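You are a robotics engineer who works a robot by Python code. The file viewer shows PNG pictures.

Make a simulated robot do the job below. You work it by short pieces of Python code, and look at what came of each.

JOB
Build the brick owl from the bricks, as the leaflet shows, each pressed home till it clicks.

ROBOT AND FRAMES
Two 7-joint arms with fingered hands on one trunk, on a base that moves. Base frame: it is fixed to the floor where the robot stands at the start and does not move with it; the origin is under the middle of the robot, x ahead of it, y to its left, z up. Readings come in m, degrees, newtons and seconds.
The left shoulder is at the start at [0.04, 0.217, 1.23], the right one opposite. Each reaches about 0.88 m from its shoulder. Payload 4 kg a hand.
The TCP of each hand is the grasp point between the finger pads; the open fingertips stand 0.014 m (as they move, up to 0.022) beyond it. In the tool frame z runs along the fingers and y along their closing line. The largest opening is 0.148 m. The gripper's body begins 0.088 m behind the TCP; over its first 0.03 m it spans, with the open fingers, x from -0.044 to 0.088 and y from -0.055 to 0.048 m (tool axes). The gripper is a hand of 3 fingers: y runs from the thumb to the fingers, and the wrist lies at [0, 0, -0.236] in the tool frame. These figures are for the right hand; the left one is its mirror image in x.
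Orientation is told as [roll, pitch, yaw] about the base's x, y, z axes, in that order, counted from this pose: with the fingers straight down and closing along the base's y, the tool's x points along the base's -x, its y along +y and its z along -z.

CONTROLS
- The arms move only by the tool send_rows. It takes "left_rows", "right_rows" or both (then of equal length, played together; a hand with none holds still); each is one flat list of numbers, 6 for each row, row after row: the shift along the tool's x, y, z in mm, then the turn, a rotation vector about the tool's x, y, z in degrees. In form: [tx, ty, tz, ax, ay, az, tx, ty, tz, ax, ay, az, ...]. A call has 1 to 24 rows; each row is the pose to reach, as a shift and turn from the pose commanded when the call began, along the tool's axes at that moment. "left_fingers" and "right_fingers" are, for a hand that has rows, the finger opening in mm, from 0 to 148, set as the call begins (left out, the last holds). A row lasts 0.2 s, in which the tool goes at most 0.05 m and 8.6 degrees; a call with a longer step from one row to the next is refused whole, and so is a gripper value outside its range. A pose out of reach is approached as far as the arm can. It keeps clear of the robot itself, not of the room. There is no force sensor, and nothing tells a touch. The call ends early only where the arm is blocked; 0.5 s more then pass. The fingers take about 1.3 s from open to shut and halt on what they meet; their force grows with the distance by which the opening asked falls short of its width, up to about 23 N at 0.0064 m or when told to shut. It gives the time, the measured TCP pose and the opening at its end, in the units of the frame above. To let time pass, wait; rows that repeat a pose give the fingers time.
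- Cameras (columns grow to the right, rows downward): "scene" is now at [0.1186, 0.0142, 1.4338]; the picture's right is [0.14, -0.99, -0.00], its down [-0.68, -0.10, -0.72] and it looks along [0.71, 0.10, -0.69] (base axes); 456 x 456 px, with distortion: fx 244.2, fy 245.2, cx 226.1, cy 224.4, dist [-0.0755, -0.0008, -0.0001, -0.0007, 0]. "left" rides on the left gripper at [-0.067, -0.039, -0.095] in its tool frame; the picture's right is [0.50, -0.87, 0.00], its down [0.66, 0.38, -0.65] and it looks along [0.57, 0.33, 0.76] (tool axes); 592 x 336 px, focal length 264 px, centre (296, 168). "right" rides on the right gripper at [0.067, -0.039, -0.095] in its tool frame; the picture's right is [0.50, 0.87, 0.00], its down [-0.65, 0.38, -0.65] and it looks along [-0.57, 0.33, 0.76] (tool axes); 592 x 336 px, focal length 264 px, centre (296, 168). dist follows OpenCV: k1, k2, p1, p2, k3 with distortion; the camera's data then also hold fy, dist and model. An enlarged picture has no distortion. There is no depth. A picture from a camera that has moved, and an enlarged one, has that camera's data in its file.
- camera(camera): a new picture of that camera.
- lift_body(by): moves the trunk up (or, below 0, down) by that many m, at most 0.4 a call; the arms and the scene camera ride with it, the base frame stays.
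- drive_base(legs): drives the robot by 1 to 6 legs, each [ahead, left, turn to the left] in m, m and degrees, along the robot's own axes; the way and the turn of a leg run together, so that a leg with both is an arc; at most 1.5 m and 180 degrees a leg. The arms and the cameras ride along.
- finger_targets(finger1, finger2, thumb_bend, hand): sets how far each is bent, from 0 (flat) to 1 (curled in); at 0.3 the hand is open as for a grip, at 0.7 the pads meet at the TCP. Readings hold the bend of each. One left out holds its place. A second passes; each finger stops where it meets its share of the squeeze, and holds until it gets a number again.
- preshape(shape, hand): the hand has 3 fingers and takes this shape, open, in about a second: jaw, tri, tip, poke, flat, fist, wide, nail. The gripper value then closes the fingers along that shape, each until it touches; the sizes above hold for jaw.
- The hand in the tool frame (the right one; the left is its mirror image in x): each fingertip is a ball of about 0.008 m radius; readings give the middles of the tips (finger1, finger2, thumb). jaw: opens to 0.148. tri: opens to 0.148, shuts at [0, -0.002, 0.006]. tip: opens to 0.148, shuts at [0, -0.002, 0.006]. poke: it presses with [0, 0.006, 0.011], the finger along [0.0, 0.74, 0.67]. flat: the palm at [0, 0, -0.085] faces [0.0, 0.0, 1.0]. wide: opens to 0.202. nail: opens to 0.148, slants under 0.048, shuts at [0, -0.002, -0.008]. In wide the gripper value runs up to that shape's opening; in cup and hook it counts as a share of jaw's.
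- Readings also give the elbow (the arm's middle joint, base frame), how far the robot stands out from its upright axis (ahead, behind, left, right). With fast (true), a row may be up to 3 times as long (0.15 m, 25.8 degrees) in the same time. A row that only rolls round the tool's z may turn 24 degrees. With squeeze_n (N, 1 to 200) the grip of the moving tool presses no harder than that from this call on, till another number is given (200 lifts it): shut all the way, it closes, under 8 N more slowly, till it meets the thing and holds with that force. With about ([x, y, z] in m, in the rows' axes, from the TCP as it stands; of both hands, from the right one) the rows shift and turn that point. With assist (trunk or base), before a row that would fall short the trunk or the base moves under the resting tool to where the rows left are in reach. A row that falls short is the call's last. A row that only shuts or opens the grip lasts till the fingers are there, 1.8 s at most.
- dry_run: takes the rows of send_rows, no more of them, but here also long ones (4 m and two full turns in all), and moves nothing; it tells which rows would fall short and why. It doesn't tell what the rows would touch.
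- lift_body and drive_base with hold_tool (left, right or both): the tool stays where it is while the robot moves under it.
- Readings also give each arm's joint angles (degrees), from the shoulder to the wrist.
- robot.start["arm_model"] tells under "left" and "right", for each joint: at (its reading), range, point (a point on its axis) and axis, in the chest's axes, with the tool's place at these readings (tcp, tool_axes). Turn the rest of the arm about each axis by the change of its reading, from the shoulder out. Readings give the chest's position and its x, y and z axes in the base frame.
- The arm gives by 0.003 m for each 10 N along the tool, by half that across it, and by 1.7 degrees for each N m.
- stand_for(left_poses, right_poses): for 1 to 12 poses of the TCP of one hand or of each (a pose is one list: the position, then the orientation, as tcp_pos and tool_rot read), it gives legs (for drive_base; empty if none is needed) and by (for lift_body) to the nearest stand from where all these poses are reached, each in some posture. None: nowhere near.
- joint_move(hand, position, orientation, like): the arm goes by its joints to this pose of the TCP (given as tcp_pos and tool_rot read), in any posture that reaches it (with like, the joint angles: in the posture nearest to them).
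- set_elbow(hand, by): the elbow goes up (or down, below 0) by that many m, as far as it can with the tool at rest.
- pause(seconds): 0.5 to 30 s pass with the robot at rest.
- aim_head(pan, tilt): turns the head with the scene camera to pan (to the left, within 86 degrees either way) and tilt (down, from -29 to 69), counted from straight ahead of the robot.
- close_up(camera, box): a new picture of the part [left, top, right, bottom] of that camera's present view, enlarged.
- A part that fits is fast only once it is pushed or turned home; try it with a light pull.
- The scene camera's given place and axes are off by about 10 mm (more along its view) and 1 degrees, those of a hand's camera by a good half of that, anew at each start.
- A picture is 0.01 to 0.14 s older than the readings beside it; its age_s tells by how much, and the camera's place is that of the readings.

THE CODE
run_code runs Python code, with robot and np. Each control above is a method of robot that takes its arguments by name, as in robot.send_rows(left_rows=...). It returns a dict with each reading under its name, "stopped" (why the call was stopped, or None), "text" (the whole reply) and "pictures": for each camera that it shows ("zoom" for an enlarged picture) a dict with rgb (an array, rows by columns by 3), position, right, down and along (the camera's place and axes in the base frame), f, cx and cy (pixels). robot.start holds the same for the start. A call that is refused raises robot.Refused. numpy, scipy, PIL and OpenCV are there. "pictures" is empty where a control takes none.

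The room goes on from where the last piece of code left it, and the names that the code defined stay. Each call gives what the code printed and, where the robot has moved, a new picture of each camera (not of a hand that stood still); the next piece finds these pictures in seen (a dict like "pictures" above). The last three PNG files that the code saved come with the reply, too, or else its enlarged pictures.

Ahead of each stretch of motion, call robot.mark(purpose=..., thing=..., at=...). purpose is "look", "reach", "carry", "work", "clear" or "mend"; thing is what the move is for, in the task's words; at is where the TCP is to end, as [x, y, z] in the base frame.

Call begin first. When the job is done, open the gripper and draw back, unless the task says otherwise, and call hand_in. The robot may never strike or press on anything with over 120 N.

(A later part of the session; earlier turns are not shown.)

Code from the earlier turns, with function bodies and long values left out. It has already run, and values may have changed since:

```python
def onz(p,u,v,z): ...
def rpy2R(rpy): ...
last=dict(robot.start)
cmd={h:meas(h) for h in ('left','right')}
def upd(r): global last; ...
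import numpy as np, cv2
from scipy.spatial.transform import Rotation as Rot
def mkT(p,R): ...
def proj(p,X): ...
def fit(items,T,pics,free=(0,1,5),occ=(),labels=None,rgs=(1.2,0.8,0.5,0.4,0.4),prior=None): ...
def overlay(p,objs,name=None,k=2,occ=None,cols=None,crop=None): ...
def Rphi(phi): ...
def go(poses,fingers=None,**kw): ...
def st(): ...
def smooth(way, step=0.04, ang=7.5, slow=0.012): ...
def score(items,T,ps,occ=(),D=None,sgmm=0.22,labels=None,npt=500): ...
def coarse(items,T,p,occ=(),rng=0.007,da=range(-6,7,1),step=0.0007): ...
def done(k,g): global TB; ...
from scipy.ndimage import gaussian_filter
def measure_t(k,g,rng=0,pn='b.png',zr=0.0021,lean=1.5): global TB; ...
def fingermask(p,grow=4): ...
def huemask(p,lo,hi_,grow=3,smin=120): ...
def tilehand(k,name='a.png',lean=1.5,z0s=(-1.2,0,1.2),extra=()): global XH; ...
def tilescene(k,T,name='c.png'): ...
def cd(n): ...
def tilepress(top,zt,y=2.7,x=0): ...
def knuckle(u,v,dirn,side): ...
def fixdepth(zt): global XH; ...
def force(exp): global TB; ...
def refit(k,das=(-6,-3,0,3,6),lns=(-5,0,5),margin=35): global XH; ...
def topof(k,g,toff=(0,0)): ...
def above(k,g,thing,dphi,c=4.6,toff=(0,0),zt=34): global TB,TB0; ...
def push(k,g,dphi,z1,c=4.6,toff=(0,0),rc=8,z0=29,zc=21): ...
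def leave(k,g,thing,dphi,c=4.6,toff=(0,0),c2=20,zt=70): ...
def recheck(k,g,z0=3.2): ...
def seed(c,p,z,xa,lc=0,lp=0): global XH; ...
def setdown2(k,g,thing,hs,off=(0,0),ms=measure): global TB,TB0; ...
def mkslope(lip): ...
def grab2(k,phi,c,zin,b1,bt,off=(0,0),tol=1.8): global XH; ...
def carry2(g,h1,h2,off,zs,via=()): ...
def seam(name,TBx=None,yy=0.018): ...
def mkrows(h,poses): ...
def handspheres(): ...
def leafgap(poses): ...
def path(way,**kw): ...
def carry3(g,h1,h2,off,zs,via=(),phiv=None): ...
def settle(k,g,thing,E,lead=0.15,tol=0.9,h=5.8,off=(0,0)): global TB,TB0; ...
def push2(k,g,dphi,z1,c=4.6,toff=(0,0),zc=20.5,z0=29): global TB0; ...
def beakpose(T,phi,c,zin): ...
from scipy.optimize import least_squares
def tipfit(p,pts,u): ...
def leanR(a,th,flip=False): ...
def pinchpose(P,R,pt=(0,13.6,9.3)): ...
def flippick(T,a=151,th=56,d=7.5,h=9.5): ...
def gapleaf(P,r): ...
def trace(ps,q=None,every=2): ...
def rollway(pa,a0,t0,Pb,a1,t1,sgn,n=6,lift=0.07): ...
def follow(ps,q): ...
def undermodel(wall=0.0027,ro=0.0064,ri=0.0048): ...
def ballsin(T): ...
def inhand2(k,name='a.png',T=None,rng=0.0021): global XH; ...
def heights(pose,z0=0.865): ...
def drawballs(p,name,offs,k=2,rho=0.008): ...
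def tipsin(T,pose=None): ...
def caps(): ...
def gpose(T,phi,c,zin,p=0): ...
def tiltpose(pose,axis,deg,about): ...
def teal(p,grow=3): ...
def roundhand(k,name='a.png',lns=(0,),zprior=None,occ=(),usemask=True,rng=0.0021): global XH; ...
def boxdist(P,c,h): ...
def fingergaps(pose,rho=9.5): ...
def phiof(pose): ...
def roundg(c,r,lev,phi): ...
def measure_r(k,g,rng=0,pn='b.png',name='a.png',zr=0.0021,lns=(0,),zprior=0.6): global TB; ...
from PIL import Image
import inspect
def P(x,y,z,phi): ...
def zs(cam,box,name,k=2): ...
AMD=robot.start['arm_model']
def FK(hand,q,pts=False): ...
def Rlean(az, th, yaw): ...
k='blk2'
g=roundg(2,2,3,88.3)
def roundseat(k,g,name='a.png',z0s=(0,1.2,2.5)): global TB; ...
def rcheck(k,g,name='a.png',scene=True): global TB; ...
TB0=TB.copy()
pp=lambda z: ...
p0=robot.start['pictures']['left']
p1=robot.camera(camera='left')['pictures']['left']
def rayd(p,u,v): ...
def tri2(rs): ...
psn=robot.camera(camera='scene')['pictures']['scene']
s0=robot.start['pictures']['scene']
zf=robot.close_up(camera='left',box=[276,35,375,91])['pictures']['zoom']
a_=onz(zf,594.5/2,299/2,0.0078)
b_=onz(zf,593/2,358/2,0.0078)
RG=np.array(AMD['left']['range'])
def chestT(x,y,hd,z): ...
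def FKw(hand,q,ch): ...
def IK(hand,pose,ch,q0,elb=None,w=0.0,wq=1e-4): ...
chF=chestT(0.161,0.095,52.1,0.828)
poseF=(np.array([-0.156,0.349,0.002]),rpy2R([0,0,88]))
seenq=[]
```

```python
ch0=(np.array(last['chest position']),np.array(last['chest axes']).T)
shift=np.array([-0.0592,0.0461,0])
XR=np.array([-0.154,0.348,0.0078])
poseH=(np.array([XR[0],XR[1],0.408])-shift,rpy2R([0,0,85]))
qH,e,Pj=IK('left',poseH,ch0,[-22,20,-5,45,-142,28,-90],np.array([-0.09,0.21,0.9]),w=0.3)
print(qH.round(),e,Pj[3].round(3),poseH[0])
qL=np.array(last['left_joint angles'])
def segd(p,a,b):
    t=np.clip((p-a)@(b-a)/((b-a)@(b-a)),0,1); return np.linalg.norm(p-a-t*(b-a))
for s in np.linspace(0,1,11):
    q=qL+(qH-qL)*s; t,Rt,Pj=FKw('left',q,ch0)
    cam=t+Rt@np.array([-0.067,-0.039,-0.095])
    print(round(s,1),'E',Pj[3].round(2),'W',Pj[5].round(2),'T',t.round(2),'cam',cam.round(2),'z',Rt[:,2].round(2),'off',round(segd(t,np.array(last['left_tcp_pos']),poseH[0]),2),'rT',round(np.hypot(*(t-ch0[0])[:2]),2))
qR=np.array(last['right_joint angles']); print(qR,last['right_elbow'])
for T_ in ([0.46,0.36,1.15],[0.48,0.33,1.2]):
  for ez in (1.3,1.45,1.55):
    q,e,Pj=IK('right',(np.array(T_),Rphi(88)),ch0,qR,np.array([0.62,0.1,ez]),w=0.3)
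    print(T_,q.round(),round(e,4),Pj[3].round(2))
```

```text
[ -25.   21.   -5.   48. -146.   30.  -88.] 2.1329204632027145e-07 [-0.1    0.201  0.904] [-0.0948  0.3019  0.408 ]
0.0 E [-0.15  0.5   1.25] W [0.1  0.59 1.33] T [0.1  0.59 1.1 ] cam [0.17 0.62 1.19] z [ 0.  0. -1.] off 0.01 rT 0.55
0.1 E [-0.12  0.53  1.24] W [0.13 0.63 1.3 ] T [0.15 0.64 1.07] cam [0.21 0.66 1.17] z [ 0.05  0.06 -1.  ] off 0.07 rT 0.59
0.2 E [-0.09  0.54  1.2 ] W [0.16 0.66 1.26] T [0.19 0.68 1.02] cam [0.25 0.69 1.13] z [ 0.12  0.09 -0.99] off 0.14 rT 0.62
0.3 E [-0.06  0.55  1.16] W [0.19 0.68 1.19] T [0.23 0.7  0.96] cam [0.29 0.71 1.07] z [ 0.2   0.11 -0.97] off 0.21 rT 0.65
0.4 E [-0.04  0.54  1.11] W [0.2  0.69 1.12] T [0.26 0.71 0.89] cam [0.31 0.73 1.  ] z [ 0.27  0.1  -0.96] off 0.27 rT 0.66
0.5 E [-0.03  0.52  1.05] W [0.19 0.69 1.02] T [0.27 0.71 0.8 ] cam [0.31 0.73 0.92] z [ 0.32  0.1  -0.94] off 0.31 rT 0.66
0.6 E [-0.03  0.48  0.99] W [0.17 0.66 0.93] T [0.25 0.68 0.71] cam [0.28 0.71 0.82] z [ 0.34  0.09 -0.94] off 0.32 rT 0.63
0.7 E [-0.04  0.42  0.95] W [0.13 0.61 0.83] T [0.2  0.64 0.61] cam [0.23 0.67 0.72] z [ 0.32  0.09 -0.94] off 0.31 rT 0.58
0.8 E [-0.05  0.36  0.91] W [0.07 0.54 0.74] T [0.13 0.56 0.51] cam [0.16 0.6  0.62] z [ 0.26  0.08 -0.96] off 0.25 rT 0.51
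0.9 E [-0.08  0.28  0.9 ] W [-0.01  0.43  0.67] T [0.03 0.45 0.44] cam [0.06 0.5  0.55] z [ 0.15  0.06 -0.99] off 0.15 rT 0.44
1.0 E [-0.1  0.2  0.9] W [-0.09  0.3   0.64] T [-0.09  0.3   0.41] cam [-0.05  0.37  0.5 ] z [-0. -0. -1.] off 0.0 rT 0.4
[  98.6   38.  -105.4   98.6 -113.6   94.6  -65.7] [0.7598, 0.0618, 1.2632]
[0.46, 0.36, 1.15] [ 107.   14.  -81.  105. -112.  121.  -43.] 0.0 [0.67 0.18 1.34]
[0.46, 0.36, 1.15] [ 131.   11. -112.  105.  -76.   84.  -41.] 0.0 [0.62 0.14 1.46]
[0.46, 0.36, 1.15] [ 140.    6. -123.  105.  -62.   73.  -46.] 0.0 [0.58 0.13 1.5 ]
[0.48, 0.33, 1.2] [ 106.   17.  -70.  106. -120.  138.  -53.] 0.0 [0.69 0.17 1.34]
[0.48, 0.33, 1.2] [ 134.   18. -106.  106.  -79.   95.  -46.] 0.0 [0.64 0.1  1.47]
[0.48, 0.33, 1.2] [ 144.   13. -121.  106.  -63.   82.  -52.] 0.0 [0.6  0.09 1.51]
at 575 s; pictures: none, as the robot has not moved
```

```python
def mpose(h): return (np.array(last[h+'_tcp_pos']),rpy2R(last[h+'_tool_rot']))
cmd['left']=mpose('left')
def go2(L=None,Rr=None,lf=None,rf=None,**kw):
    a=dict(kw)
    if L is not None: a['left_rows']=mkrows('left',L)
    if Rr is not None: a['right_rows']=mkrows('right',Rr)
    if lf is not None: a['left_fingers']=float(lf)
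    if rf is not None: a['right_fingers']=float(rf)
    r=upd(robot.send_rows(**a))
    if L is not None: cmd['left']=L[-1]
    if Rr is not None: cmd['right']=Rr[-1]
    if r['stopped'] or 'short' in r['text']: print('!!',r['text'])
    return r
def stl():
    print('L',np.round(last['left_tcp_pos'],4),last['left_tool_rot'],'err',np.round((np.array(last['left_tcp_pos'])-cmd['left'][0])*1e3,1),'w',last['left_gripper_width'],'q',last['left_joint angles'],'E',last['left_elbow'])
    print('R',last['right_tcp_pos'],'E',last['right_elbow'],'base',last['robot x, y, heading'],'trunk',last['trunk travel left (down, up)'],'t',last['clock'])
pr=smooth([cmd['right'],(np.array([0.665,0.338,1.03]),Rphi(88)),(np.array([0.46,0.36,1.15]),Rphi(88))])
n=len(pr)
tl,Rl_,_=FKw('left',qL+(qH-qL)*0.45,ch0)
tgt=(np.array([0.17,0.64,0.84]),rpy2R([0,0,65]))
u=np.linspace(0,1,n+1)[1:]; u=u*u*(3-2*u)*0.4+u*0.6
rv=Rot.from_matrix(cmd['left'][1].T@tgt[1]).as_rotvec()
pl_=[(cmd['left'][0]+(tgt[0]-cmd['left'][0])*s,cmd['left'][1]@Rot.from_rotvec(rv*s).as_matrix()) for s in u]
print(n,robot.dry_run(left_rows=mkrows('left',pl_),right_rows=mkrows('right',pr))['text'])
robot.mark(purpose='mend',thing='dropped black round brick on the floor',at=[-0.154,0.348,0.002])
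upd(robot.preshape(shape='nail',hand='left'))
go2(pl_,pr,lf=34); stl()
upd(robot.set_elbow(hand='right',by=0.16)); stl()
```

```text
10 every row is in reach
left fingertips at the last pose, as now bent (base frame): [[0.162, 0.722, 0.833], [0.102, 0.593, 0.833], [0.243, 0.605, 0.833]]
right fingertips at the last pose, as now bent (base frame): [[0.482, 0.371, 1.159], [0.457, 0.33, 1.158], [0.434, 0.372, 1.158]]
L [0.169  0.6394 0.8418] [0.4, 0.1, 65.0] err [-1.  -0.6  1.8] w 0.0327 q [70.2, 66.5, -91.1, 102.3, -128.1, 87.1, -64.6] E [-0.0788, 0.5415, 1.1636]
R [0.4582, 0.357, 1.1496] E [0.6636, 0.1673, 1.3779] base [0.2204, 0.0489, 52.1] trunk [-0.397, 0.109] t 578.9
L [0.1686 0.6401 0.8391] [0.4, 0.0, 65.0] err [-1.4  0.1 -0.9] w 0.0331 q [69.9, 66.3, -91.1, 102.1, -128.2, 86.8, -64.5] E [-0.0749, 0.543, 1.1661]
R [0.4585, 0.3572, 1.1499] E [0.5115, 0.1196, 1.5359] base [0.2204, 0.0489, 52.1] trunk [-0.397, 0.109] t 581.0
at 581 s; pictures: scene, right, left
```

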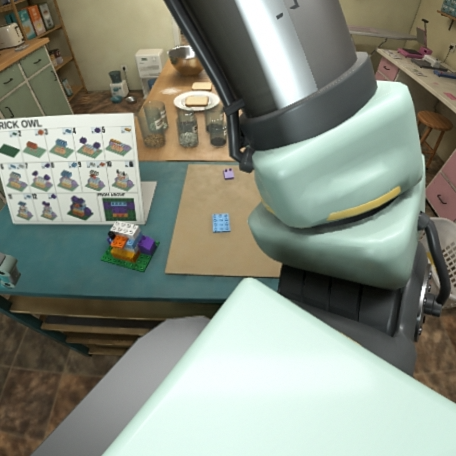

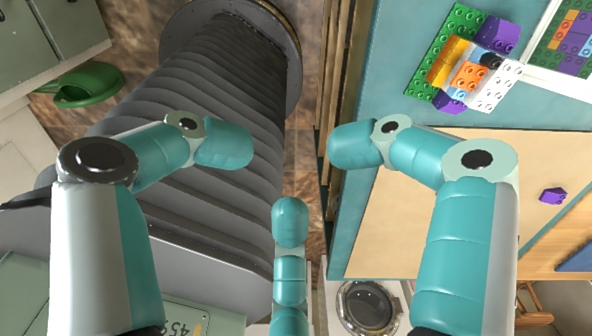

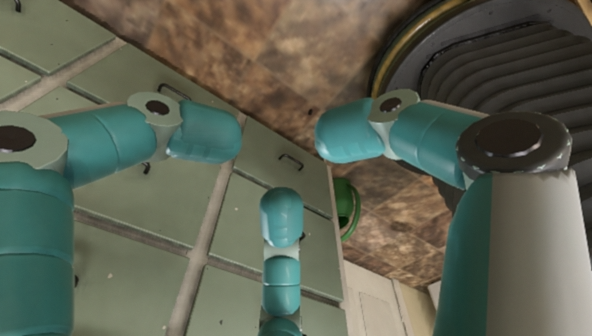

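```python
pl2=seen['left']
z=robot.close_up(camera='left',box=[262,83,361,139])['pictures']['zoom']
g_=z['rgb'].astype(float).sum(2); g_=gaussian_filter(g_,4); v,u=np.unravel_index(np.argmin(g_[100:240,200:400]),(140,200)); print(u+200,v+100,onz(z,u+200,v+100,0.0078))
Image.fromarray(z['rgb']).save('a.png')
qL=np.array(last['left_joint angles'])
for s in np.linspace(0,1,6):
    q=qL+(qH-qL)*s; t,Rt,Pj=FKw('left',q,ch0)
    print(round(s,1),'E',Pj[3].round(2),'T',t.round(2),'off',round(segd(t,np.array(last['left_tcp_pos']),poseH[0]),2))
try:
    upd(robot.joint_move(hand='left',position=[float(v) for v in poseH[0]],orientation=[0,0,85],like=[float(v) for v in qH]))
    cmd['left']=poseH; stl(); print(last['text'][:300])
except robot.Refused as e: print('refused',e)
```

```text
287 165 [-0.1541  0.3542  0.0078]
0.0 E [-0.08  0.54  1.17] T [0.17 0.64 0.84] off 0.0
0.2 E [-0.05  0.53  1.09] T [0.23 0.65 0.77] off 0.09
0.4 E [-0.03  0.49  1.01] T [0.26 0.64 0.68] off 0.16
0.6 E [-0.04  0.42  0.94] T [0.21 0.59 0.57] off 0.19
0.8 E [-0.07  0.32  0.9 ] T [0.09 0.48 0.46] off 0.15
1.0 E [-0.1  0.2  0.9] T [-0.09  0.3   0.41] off 0.0
L [-0.0951  0.3013  0.4083] [-0.2, -0.1, 84.8] err [-0.3 -0.6  0.3] w 0.0331 q [-25.4, 22.2, -8.3, 48.5, -145.5, 28.2, -85.6] E [-0.1029, 0.2025, 0.9078]
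R [0.4578, 0.357, 1.1499] E [0.5132, 0.1245, 1.5333] base [0.2204, 0.0489, 52.1] trunk [-0.397, 0.109] t 586.0
clock: 586.0
left_tcp_pos: [-0.0951, 0.3013, 0.4083]
left_tool_rot: [-0.2, -0.1, 84.8]
left_gripper_width: 0.0331
left_shape: nail
left_bend: [0.66, 0.66, 0.54]
left_fingertips: [[-0.0212, 0.0116, -0.0083], [0.0208, 0.0121, -0.0082], [-0.0001, -0.0247, -0.0083]]
left_joint angles: [-25.4, 22.2, -8.3
at 586 s; pictures: scene, left, a.png
```

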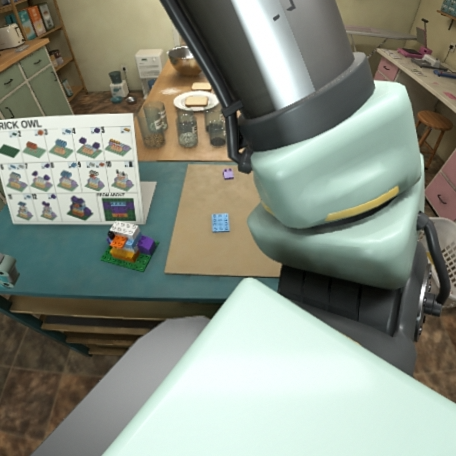

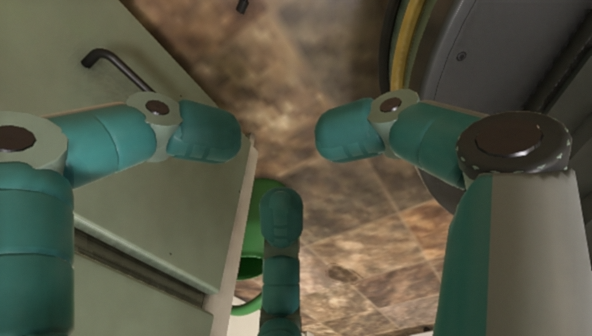

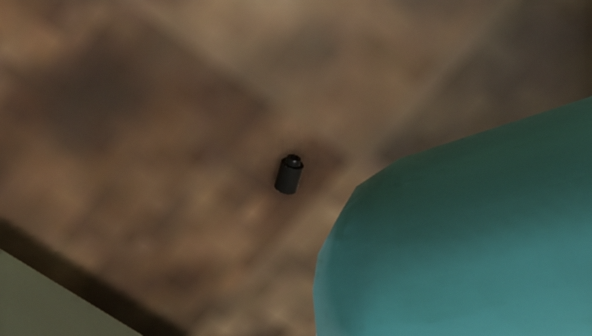

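```python
pl3=seen['left']
z=robot.close_up(camera='left',box=[195,0,294,56])['pictures']['zoom']
Image.fromarray(z['rgb']).resize((1184,672)).save('a.png')
print(onz(pl3,242.5,6,0.0078))
# handle and drawer corner
for nm,(u,v),zz in [('h mid',(100,52),0.205),('corner',(252,135),0.061)]:
    print(nm,onz(pl3,u,v,zz))
print([np.round(onz(pl3,u,v,0.12),3) for u,v in [(392,0),(380,50),(383,90)]])
```

```text
[-0.1654  0.35    0.0078]
h mid [-0.2738  0.413   0.205 ]
corner [-0.2892  0.1767  0.061 ]
[array([0.016, 0.252, 0.12 ]), array([-0.02 ,  0.205,  0.12 ]), array([-0.04 ,  0.148,  0.12 ])]
at 586 s; pictures: a.png
```

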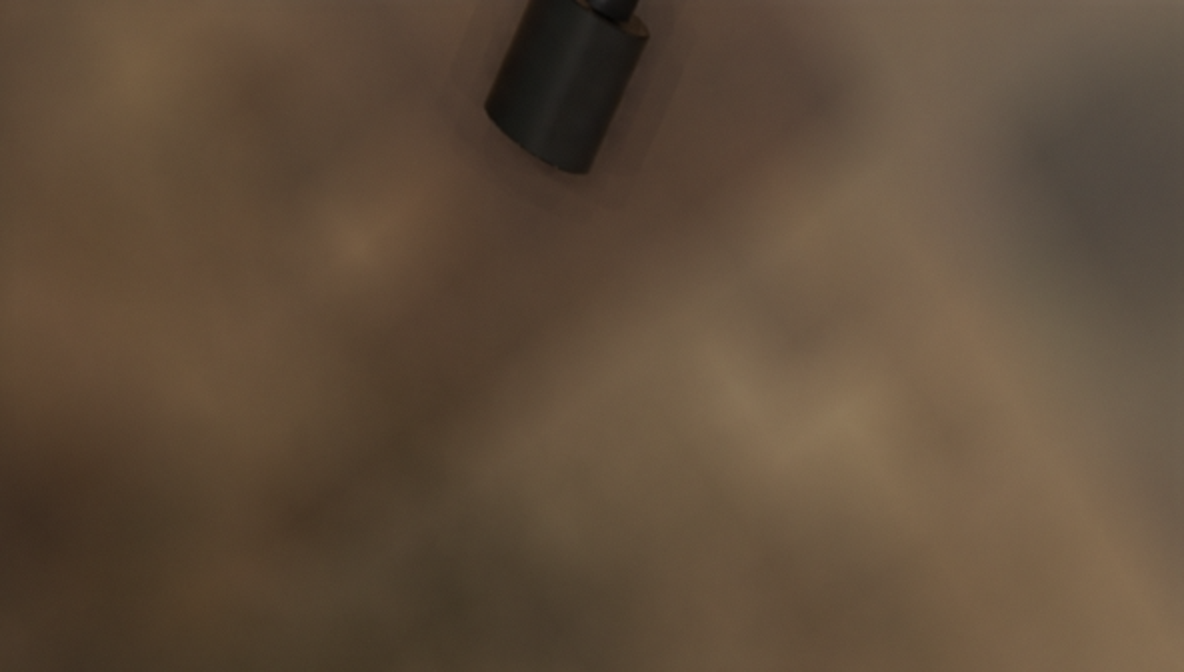

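```python
print(last['stands out'])
def R2(a): a=np.radians(a); return np.array([[np.cos(a),-np.sin(a)],[np.sin(a),np.cos(a)]])
b0=np.array(last['robot x, y, heading'][:2]); h0=last['robot x, y, heading'][2]; th=8
rel_=np.array(last['left_tcp_pos'][:2])-b0
b1=np.array([-0.161,0.350])-R2(th)@rel_
leg=R2(-h0-th/2)@(b1-b0); print(b1,leg)
for nm in ('left_elbow','right_elbow','right_tcp_pos'): print(nm,b1+R2(th)@(np.array(last[nm][:2])-b0))
r=upd(robot.drive_base(legs=[[float(leg[0]),float(leg[1]),th]]))
cmd['left']=mpose('left'); cmd['right']=mpose('right'); stl(); print(r['stopped'],last['stands out'])
```

```text
[0.478, 0.276, 0.475, 0.28]
[0.1866 0.144 ] [0.06   0.0811]
left_elbow [-0.155   0.2511]
right_elbow [0.466  0.2596]
right_tcp_pos [0.3788 0.4821]
L [-0.1601  0.3502  0.4074] [-0.2, -0.1, 92.8] err [0. 0. 0.] w 0.0331 q [-25.3, 22.2, -8.4, 48.5, -145.5, 28.2, -85.7] E [-0.1552, 0.2513, 0.9077]
R [0.3791, 0.4842, 1.1499] E [0.4669, 0.259, 1.5367] base [0.1894, 0.1453, 60.1] trunk [-0.397, 0.109] t 588.1
None [0.478, 0.276, 0.475, 0.281]
at 588 s; pictures: scene, right, left
```

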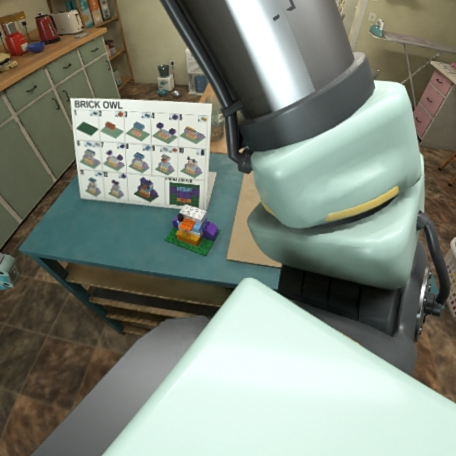

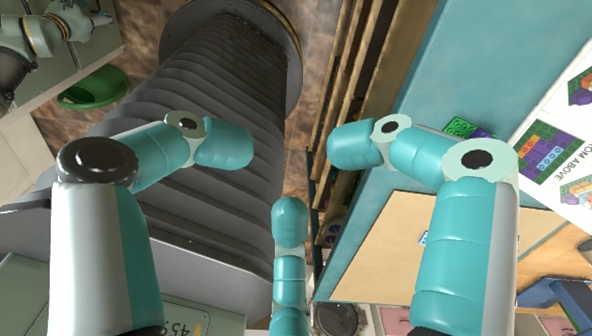

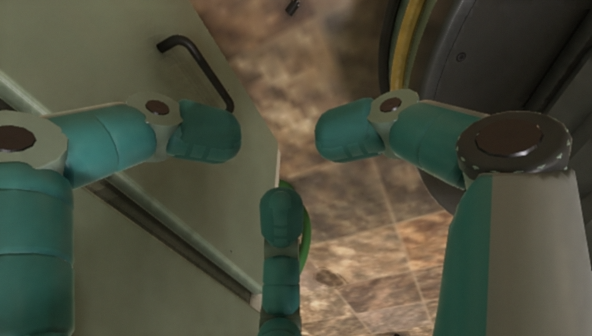

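```python
zs('right',[0,0,200,114],'a.png')
print(onz(seen['left'],292,8,0.0078))
```

```text
[-0.1674  0.3492  0.0078]
at 588 s; pictures: a.png
```

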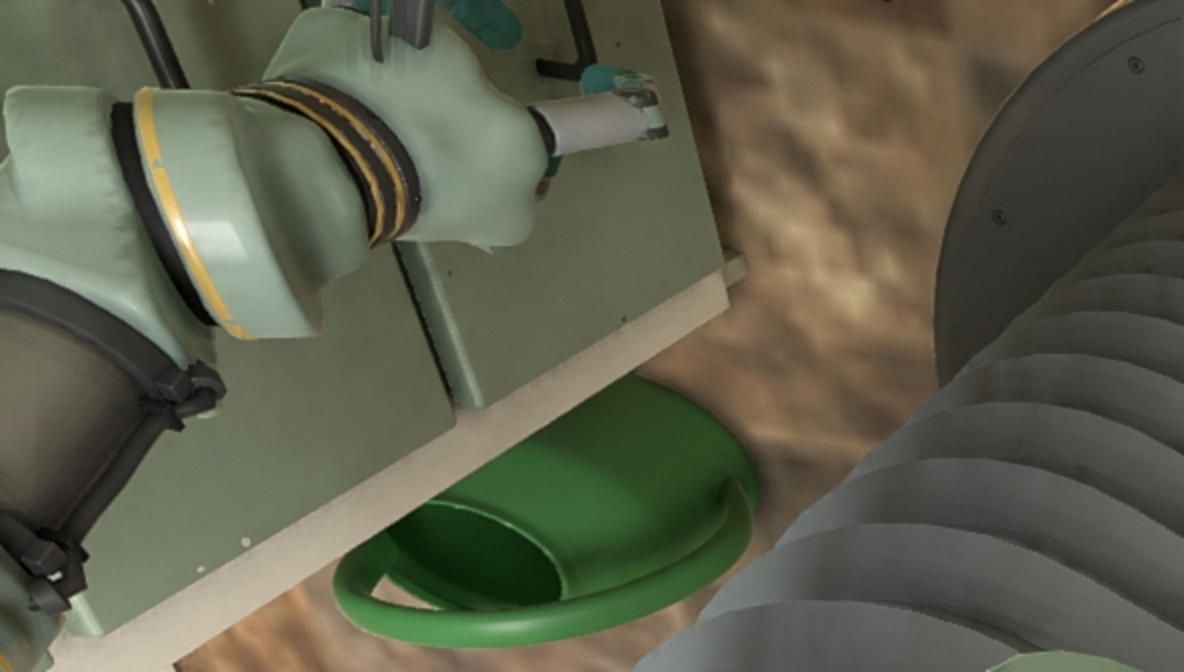

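```python
robot.mark(purpose='mend',thing='dropped black round brick on the floor',at=[-0.165,0.350,0.002])
r=upd(robot.lift_body(by=-0.345))
cmd['left']=mpose('left'); cmd['right']=mpose('right'); stl(); print(r['stopped'])
pl4=robot.camera(camera='left')['pictures']['left']; Image.fromarray(pl4['rgb']).resize((1184,672)).save('a.png')
```

```text
L [-0.1602  0.3502  0.0627] [-0.2, -0.1, 92.8] err [0. 0. 0.] w 0.0331 q [-25.0, 22.1, -8.4, 47.9, -145.1, 28.0, -86.0] E [-0.1576, 0.252, 0.5641]
R [0.3798, 0.4834, 0.8067] E [0.4657, 0.261, 1.1888] base [0.1893, 0.1454, 60.1] trunk [-0.052, 0.454] t 593.0
None
at 593 s; pictures: scene, right, left, a.png
```

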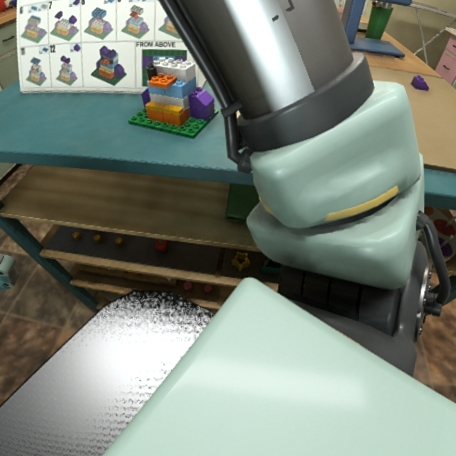

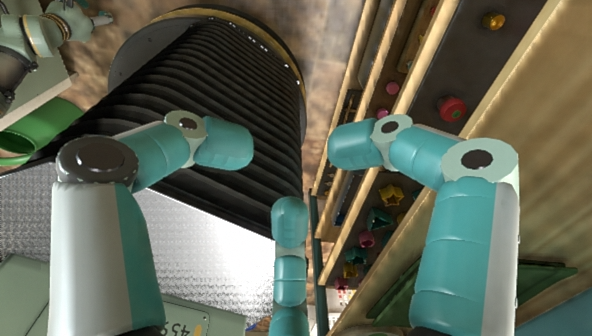

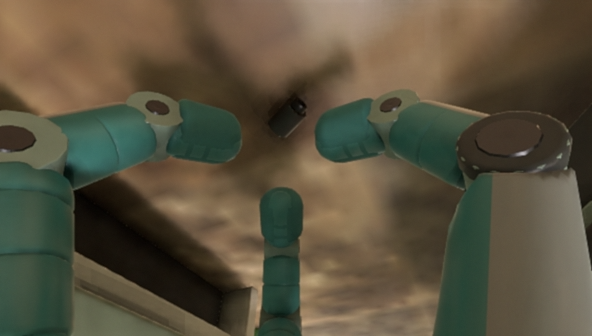

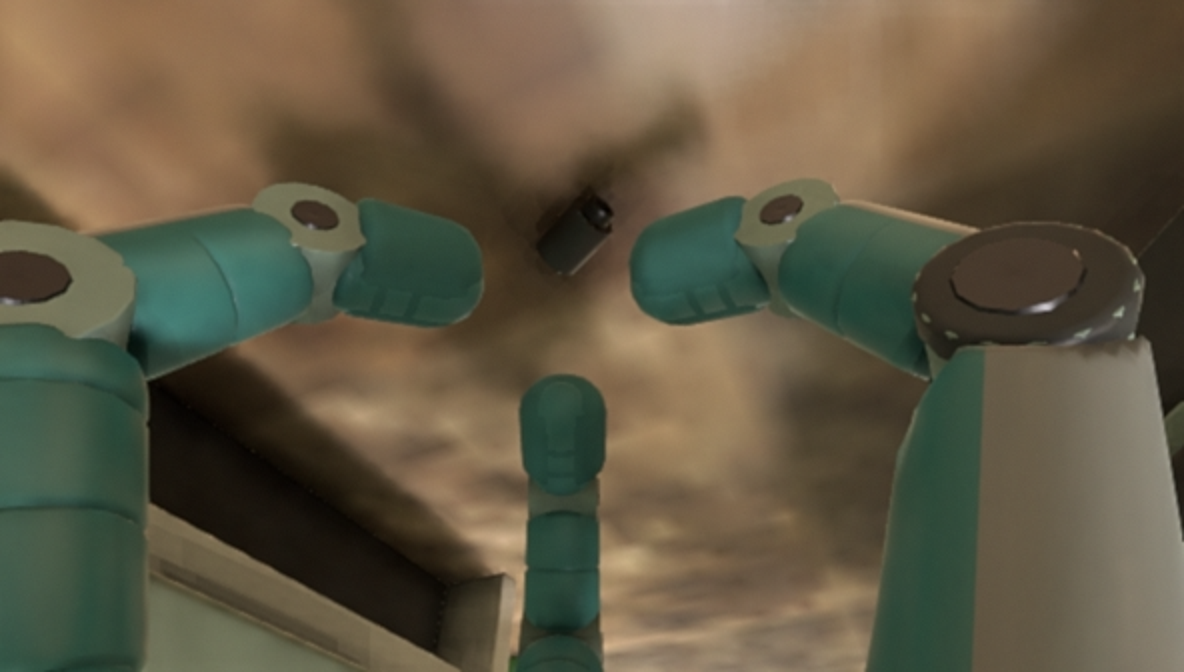

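```python
zr_=robot.close_up(camera='left',box=[238,90,337,146])['pictures']['zoom']
zt_=robot.close_up(camera='left',box=[130,80,430,250])['pictures']['zoom']
def bright(a,gm=0.55): return (255*(np.asarray(a)/255.)**gm).astype(np.uint8)
Image.fromarray(bright(zr_['rgb'])).resize((1184,672),Image.BICUBIC).save('a.png')
Image.fromarray(bright(zt_['rgb'],0.7)).resize((1184,672),Image.BICUBIC).save('b.png')
print({k:v for k,v in zr_.items() if k!='rgb'}); print({k:v for k,v in zt_.items() if k!='rgb'})
print(last['left_fingertips'])
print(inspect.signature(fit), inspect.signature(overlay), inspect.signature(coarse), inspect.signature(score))
```

```text
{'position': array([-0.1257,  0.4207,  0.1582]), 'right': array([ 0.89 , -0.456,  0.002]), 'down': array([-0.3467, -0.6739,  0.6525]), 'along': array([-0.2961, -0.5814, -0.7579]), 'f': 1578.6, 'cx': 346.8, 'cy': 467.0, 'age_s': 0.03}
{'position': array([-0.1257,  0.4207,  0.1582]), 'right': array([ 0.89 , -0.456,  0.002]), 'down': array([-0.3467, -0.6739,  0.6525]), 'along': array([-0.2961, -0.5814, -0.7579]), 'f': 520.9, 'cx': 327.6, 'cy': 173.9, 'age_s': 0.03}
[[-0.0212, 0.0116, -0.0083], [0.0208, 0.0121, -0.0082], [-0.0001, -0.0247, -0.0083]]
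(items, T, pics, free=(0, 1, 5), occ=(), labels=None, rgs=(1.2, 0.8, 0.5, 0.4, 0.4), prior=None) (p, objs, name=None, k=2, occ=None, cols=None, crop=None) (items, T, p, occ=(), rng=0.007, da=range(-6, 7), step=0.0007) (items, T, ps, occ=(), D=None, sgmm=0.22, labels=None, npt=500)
at 593 s; pictures: a.png, b.png
```

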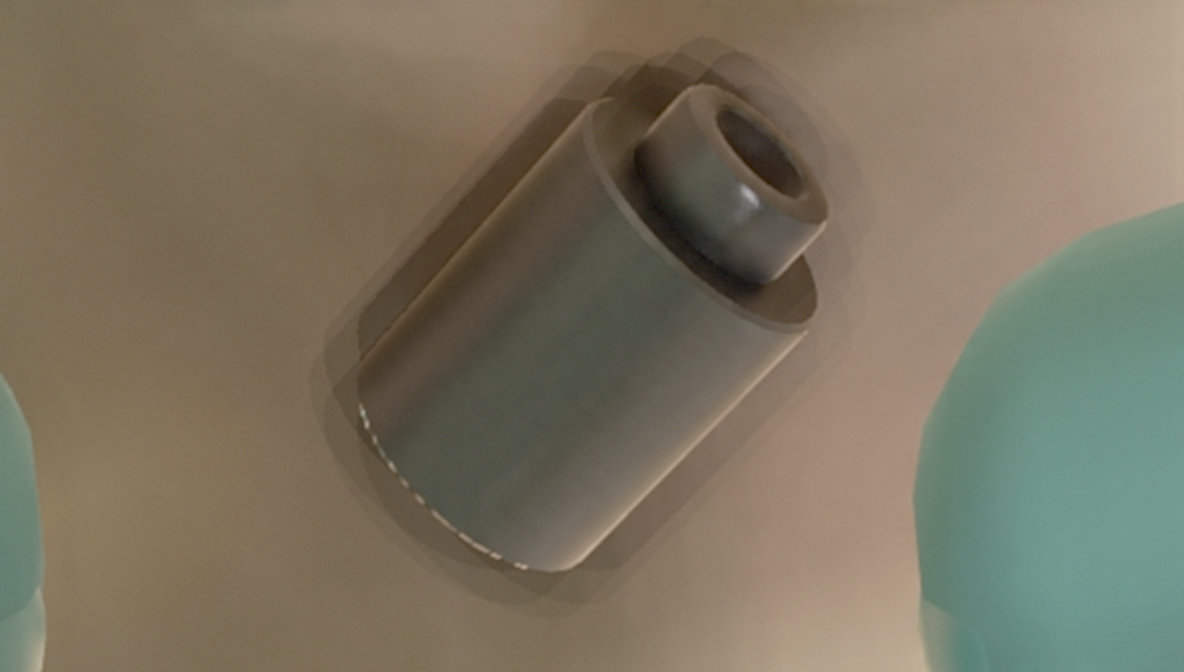

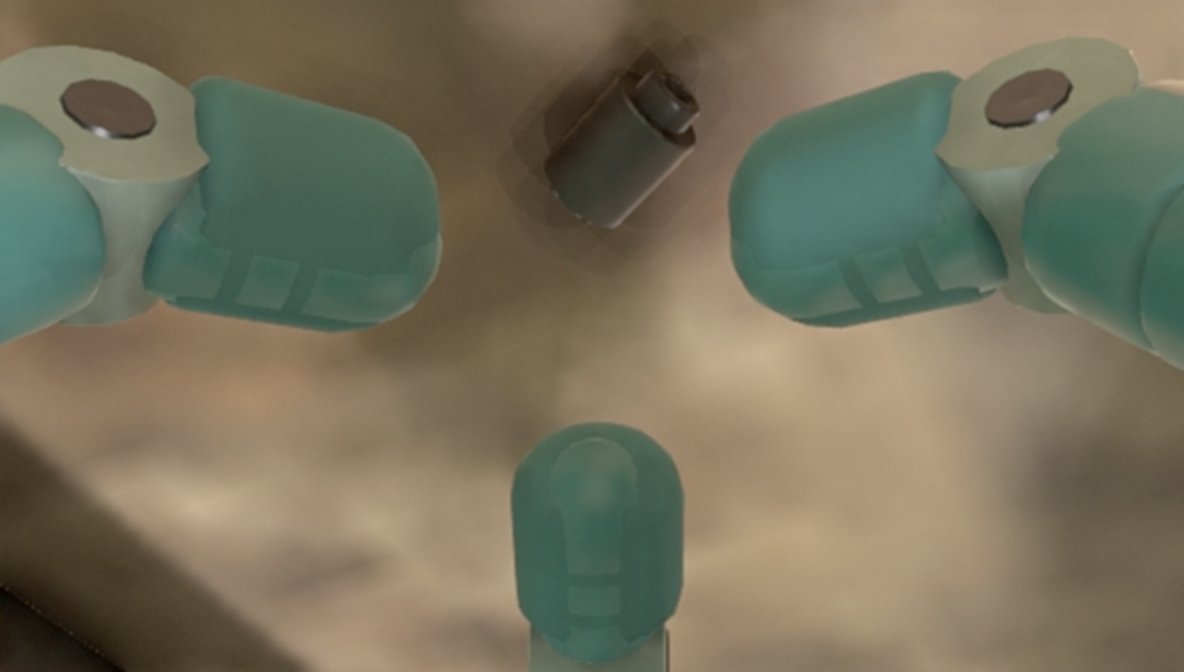

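```python
def fitlying(p,side,base,rim,hole,x0,k=2):
    def res(x):
        c=x[:3]*1e-3; a=np.array([np.cos(np.radians(x[3])),np.sin(np.radians(x[3])),0]); r=[]
        for u,v in side:
            o,d=rayd(p,u/k,v/k); n=np.cross(a,d); n/=np.linalg.norm(n); r.append(abs((c-o)@n)*1e3-7.8)
        for pts,h in ((base,-0.0096),(rim,0.0096)):
            for u,v in pts:
                o,d=rayd(p,u/k,v/k); q=c+a*h; t=((q-o)@a)/(d@a); r.append((np.linalg.norm(o+t*d-q)*1e3-7.8)*0.35)
        if hole is not None:
            o,d=rayd(p,hole[0]/k,hole[1]/k); q=c+a*0.0139; r+=list(np.cross(q-o,d)*1e3*0.5)
        return np.array(r)
    s=least_squares(res,x0); return s.x,s.fun
x,f_=fitlying(zr_,[(360,365),(475,233),(590,103),(578,563),(693,448),(808,332)],[(362,405),(400,478),(450,527),(525,566)],[(587,150),(640,236),(700,288),(770,326)],(760,153),[-166,349,8,25])
print(x,f_.round(2))
TLc=mkT(*mpose('left')) if 0 else None
pL,RL=mpose('left')
print('round in tool (nominal cam)',RL.T@(x[:3]*1e-3-pL)*1e3)
# camera offset from tips
tips=np.array(last['left_fingertips'])
obs=[(338,222),(835,218),(598,509)]
print([np.round(np.array(proj(zt_,pL+RL@t))*2) for t in tips])
```

```text
[-168.9083  348.1342   12.6948   22.8634] [ 0.07  0.11  0.08  0.    0.11  0.17 -0.11 -0.09 -0.1  -0.12  0.06  0.18
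  0.05 -0.    0.   -0.03  0.01]
round in tool (nominal cam) [ 1.7252  8.9733 49.9713]
[array([470., 282.]), array([664., 510.]), array([871., 283.])]
at 593 s; pictures: none, as the robot has not moved
```

```python
LOFF=RL.T@np.array([0.0023,-0.0124,-0.0049])   # true minus nominal left camera position, tool axes
def lcam(p):
    q=dict(p); q['position']=np.array(p['position'])+mpose('left')[1]@LOFF; return q
tg=(np.array([-0.1651,0.3332,0.056]),rpy2R([0,0,83]))
mid=((cmd['left'][0]+tg[0])/2,rpy2R([0,0,88]))
print(robot.dry_run(left_rows=mkrows('left',[mid,tg,(tg[0]-[0,0,0.006],tg[1])]))['text'])
go2([mid,tg,tg]); stl()
r=upd(robot.lift_body(by=-0.040)); cmd['left']=(tg[0]-[0,0,0.040],tg[1]); stl()
zr_=robot.close_up(camera='left',box=[205,110,353,194])['pictures']['zoom']
Image.fromarray(bright(zr_['rgb'])).resize((1184,672),Image.BICUBIC).save('a.png')
```

```text
every row is in reach
left fingertips at the last pose, as now bent (base frame): [[-0.174, 0.356, 0.057], [-0.179, 0.314, 0.057], [-0.14, 0.331, 0.057]]
L [-0.1656  0.3343  0.0553] [-0.1, 0.2, 83.2] err [-0.5  1.1 -0.7] w 0.0331 q [-24.3, 22.8, -14.0, 43.7, -138.8, 22.6, -94.9] E [-0.1561, 0.259, 0.5605]
R [0.379, 0.4838, 0.8055] E [0.4657, 0.261, 1.1888] base [0.1893, 0.1454, 60.1] trunk [-0.052, 0.454] t 593.9
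L [-0.1642  0.3347  0.0171] [-0.2, 0.1, 83.2] err [0.9 1.5 1.1] w 0.0331 q [-24.6, 22.7, -13.1, 44.3, -139.4, 23.1, -95.2] E [-0.1544, 0.2555, 0.5218]
R [0.3793, 0.4828, 0.7663] E [0.4655, 0.2586, 1.1478] base [0.1893, 0.1454, 60.1] trunk [-0.012, 0.494] t 594.9
at 595 s; pictures: scene, right, left, a.png
```

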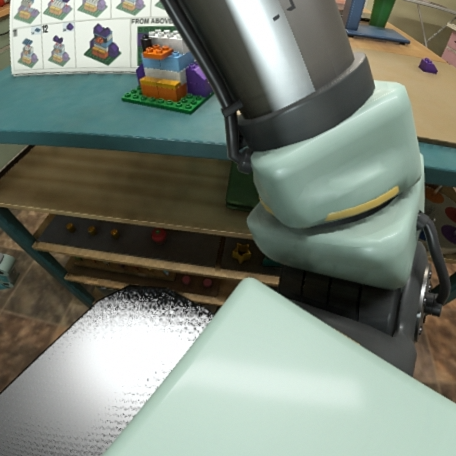

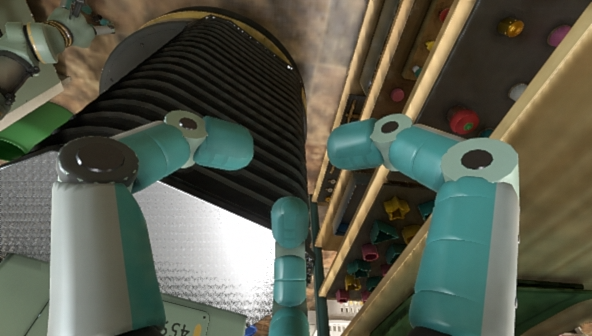

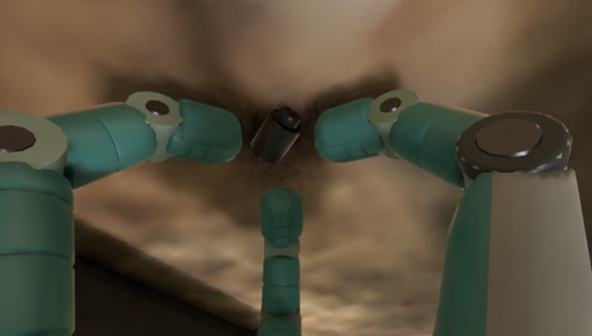

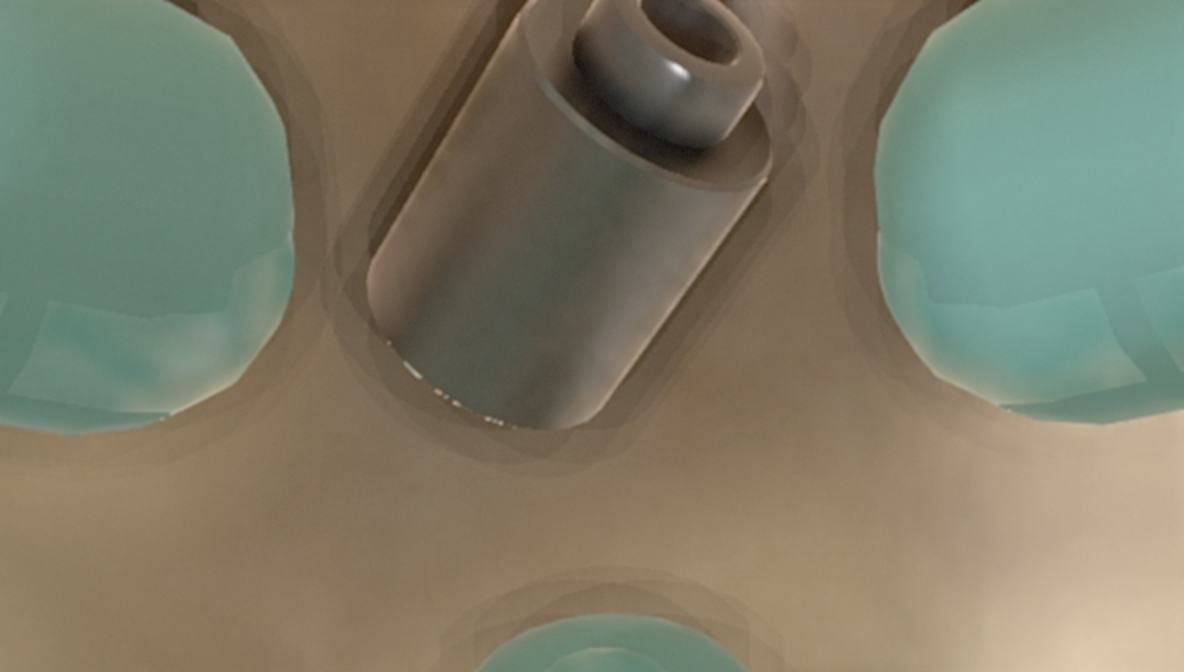

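```python
x,f_=fitlying(lcam(zr_),[(378,258),(450,140),(515,22),(600,408),(683,297),(766,182)],[(372,315),(413,373),(455,403),(497,422)],[(540,80),(590,135),(660,174),(730,191)],(688,30),[-166,336,8,25])
print(x,f_.round(2))
pL,RL=mpose('left')
d_=x[:3]*1e-3-pL
print('round rel TCP: along',d_@[np.cos(np.radians(x[3])),np.sin(np.radians(x[3])),0]*1e3,'side',d_@[-np.sin(np.radians(x[3])),np.cos(np.radians(x[3])),0]*1e3,'dz',d_[2]*1e3)
c0=cmd['left']
print(robot.dry_run(left_rows=mkrows('left',[(c0[0]-[0,0,dz],c0[1]) for dz in (0.006,0.012,0.018)]))['text'])
```

```text
[-165.2824  334.7012    8.1417   22.5598] [ 0.04 -0.06  0.16 -0.06  0.1   0.12  0.01 -0.04 -0.09 -0.1   0.01  0.09
 -0.02  0.01 -0.01  0.1  -0.04]
round rel TCP: along -0.9990963776618054 side 0.4163300213728893 dz -8.95826842438933
every row is in reach
left fingertips at the last pose, as now bent (base frame): [[-0.175, 0.356, 0.006], [-0.18, 0.314, 0.006], [-0.14, 0.331, 0.006]]
at 595 s; pictures: scene
```

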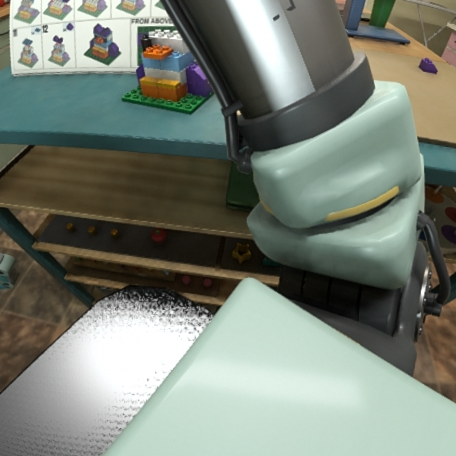

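```python
xy=c0[0][:2]+np.array([0.0,-0.0014])
go2([(np.r_[xy,zz],c0[1]) for zz in (0.011,0.005,0.001,-0.0008,-0.0008)]); stl(); print(last['left_fingertips'])
zr_=robot.close_up(camera='left',box=[180,90,380,204])['pictures']['zoom']
Image.fromarray(bright(zr_['rgb'])).resize((1184,672),Image.BICUBIC).save('a.png')
```

```text
L [-0.1649  0.3328 -0.0007] [-0.2, 0.2, 83.2] err [0.2 1.  0.1] w 0.0331 q [-18.7, 21.3, -17.5, 31.6, -119.7, 17.2, -110.9] E [-0.1333, 0.2778, 0.512]
R [0.3793, 0.4826, 0.7665] E [0.4644, 0.2562, 1.1499] base [0.1893, 0.1454, 60.1] trunk [-0.012, 0.494] t 596.3
[[-0.0212, 0.0116, -0.0083], [0.0208, 0.0121, -0.0082], [-0.0001, -0.0247, -0.0083]]
at 596 s; pictures: scene, left, a.png
```

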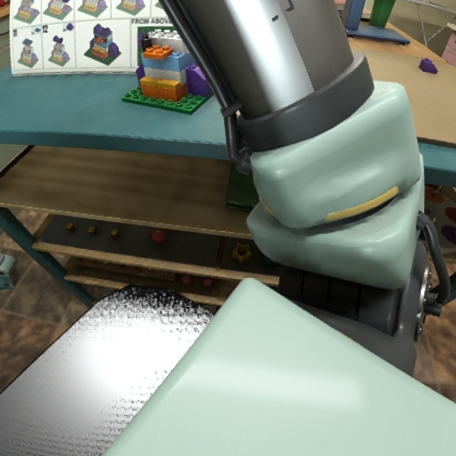

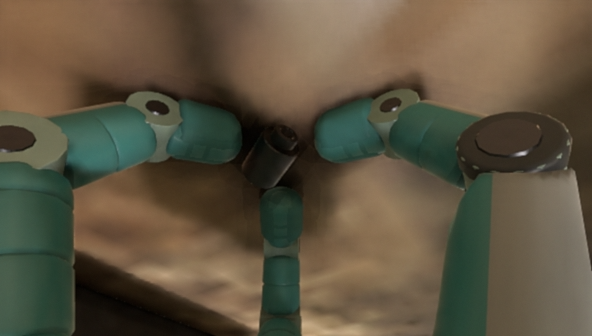

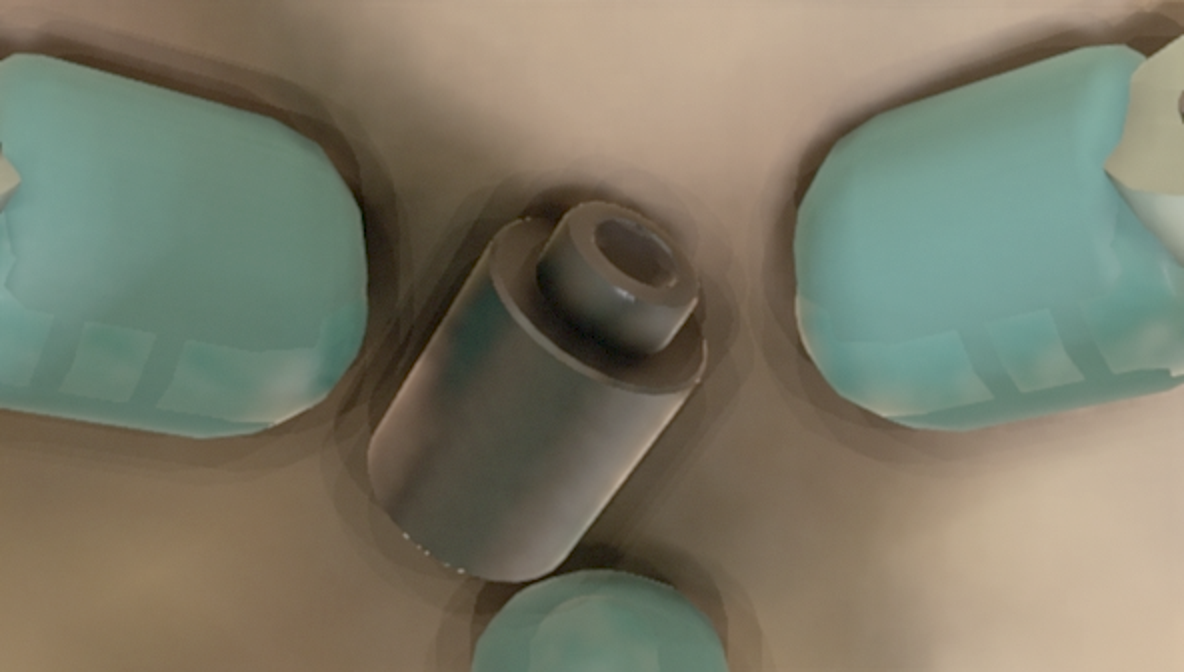

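```python
x,f_=fitlying(lcam(zr_),[(378,430),(435,335),(492,243),(562,565),(628,475),(697,382)],[(374,490),(408,538),(430,557),(462,571)],[(497,290),(535,340),(600,381),(660,393)],(636,255),[-166,336,8,25])
print(x,f_.round(2))
pL,RL=mpose('left')
d_=x[:3]*1e-3-pL
print('round rel TCP: along',d_@[np.cos(np.radians(x[3])),np.sin(np.radians(x[3])),0]*1e3,'side',d_@[-np.sin(np.radians(x[3])),np.cos(np.radians(x[3])),0]*1e3,'dz',d_[2]*1e3)
a1=cv2.cvtColor(robot.camera(camera='left')['pictures']['left']['rgb'],cv2.COLOR_RGB2GRAY).astype(np.float32); a0=cv2.cvtColor(pl4['rgb'],cv2.COLOR_RGB2GRAY).astype(np.float32)
for nm,(u,v) in dict(capL=(156,107),capR=(390,104),tip3=(282,240)).items():
    t=a0[v-12:v+12,u-14:u+14]; s=a1[v-18:v+18,u-20:u+20]
    t=cv2.resize(t,None,fx=4,fy=4,interpolation=cv2.INTER_CUBIC); s=cv2.resize(s,None,fx=4,fy=4,interpolation=cv2.INTER_CUBIC)
    m=cv2.matchTemplate(s,t,cv2.TM_CCOEFF_NORMED); j,i=np.unravel_index(m.argmax(),m.shape); print(nm,(i-24)/4,(j-24)/4,m.max().round(2))
```

```text
[-166.9883  335.9053    8.1139   22.9214] [ 0.14  0.1  -0.03  0.12  0.05  0.02 -0.06 -0.11 -0.07 -0.15  0.06  0.11
  0.07  0.01 -0.07  0.04  0.01]
round rel TCP: along -0.7140177645172038 side 3.6734668161970756 dz 8.813891879732488
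capL 0.0 -0.25 0.96
capR 0.25 0.0 0.66
tip3 -0.25 -0.25 0.72
at 596 s; pictures: none, as the robot has not moved
```

```python
c1=(np.r_[xy+np.array([-0.0006,0.0002]),-0.0019],c0[1])
go2([c1]); go2([c1],lf=0,squeeze_n=5); stl(); print(last['left_fingertips'])
zr_=robot.close_up(camera='left',box=[180,90,380,204])['pictures']['zoom']
Image.fromarray(bright(zr_['rgb'])).resize((1184,672),Image.BICUBIC).save('a.png')
```

```text
L [-0.1657  0.3322 -0.0005] [-0.1, -0.1, 83.1] err [0.  0.2 1.4] w 0.0176 q [-18.3, 21.2, -17.6, 30.5, -117.0, 17.0, -113.7] E [-0.1275, 0.2819, 0.508]
R [0.3796, 0.4825, 0.7663] E [0.4644, 0.2562, 1.1499] base [0.1893, 0.1454, 60.1] trunk [-0.012, 0.494] t 598.2
[[-0.0146, 0.0091, -0.0082], [0.0132, 0.0071, -0.0078], [0.0003, -0.0169, -0.0084]]
at 598 s; pictures: scene, left, a.png
```

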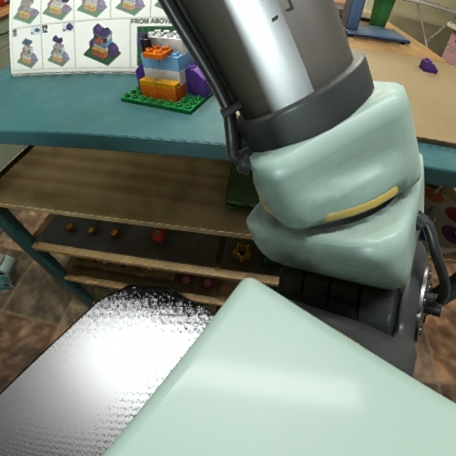

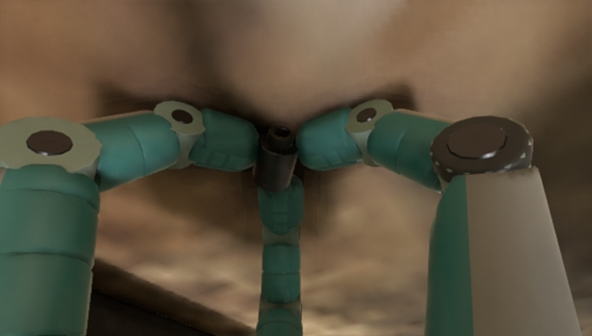

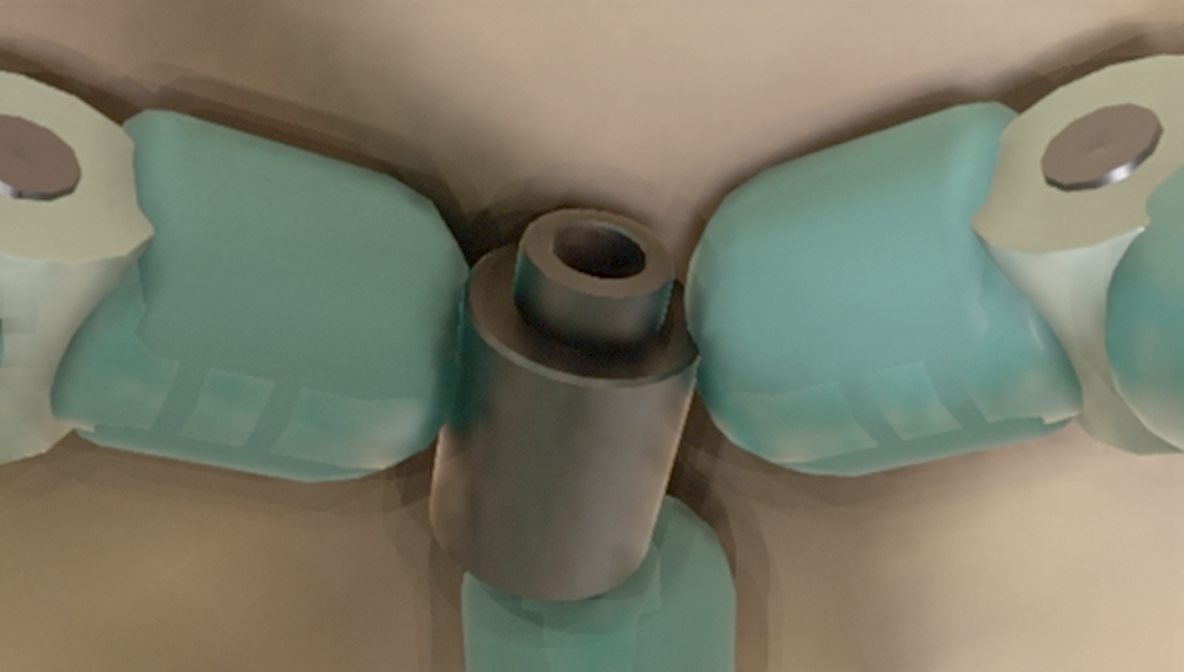

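```python
def fitfree(p,side,base,rim,hole,x0,k=2):
    def ax(x): return np.array([np.cos(np.radians(x[3]))*np.cos(np.radians(x[4])),np.sin(np.radians(x[3]))*np.cos(np.radians(x[4])),np.sin(np.radians(x[4]))])
    def res(x):
        c=x[:3]*1e-3; a=ax(x); r=[]
        for u,v in side:
            o,d=rayd(p,u/k,v/k); n=np.cross(a,d); n/=np.linalg.norm(n); r.append(abs((c-o)@n)*1e3-7.73)
        for pts,h in ((base,-0.0096),(rim,0.0096)):
            for u,v in pts:
                o,d=rayd(p,u/k,v/k); q=c+a*h; t=((q-o)@a)/(d@a); r.append((np.linalg.norm(o+t*d-q)*1e3-7.8)*0.5)
        if hole is not None:
            o,d=rayd(p,hole[0]/k,hole[1]/k); q=c+a*0.0139; r+=list(np.cross(q-o,d)*1e3*0.5)
        return np.array(r)
    s=least_squares(res,x0); return s.x,s.fun,ax(s.x)
x,f_,a_=fitfree(lcam(zr_),[(431,490),(440,425),(468,290),(648,555),(672,465),(698,368)],[(440,540),(480,580),(550,600),(610,591)],[(480,325),(520,360),(600,383),(670,378),(500,252)],(598,249),[-166,336,8,45,0])
print(x,f_.round(2))
pL,RL=mpose('left')
for t in last['left_fingertips']:
    d_=pL+RL@np.array(t)-x[:3]*1e-3; al=d_@a_; pr_=d_-al*a_
    print('tip along %.1f radial %.1f  dz %.1f'%(al*1e3,np.linalg.norm(pr_)*1e3,pr_[2]*1e3))
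```

```text
[-165.8117  334.5114    8.0878   40.34      0.6539] [ 0.2   0.29 -0.11  0.24  0.07 -0.09 -0.1  -0.1  -0.11 -0.01 -0.04  0.01
 -0.06  0.06 -0.3   0.06  0.1  -0.08]
tip along 3.1 radial 14.8  dz -0.4
tip along -16.0 radial 5.6  dz -0.6
tip along 9.8 radial 14.4  dz -0.3
at 598 s; pictures: none, as the robot has not moved
```

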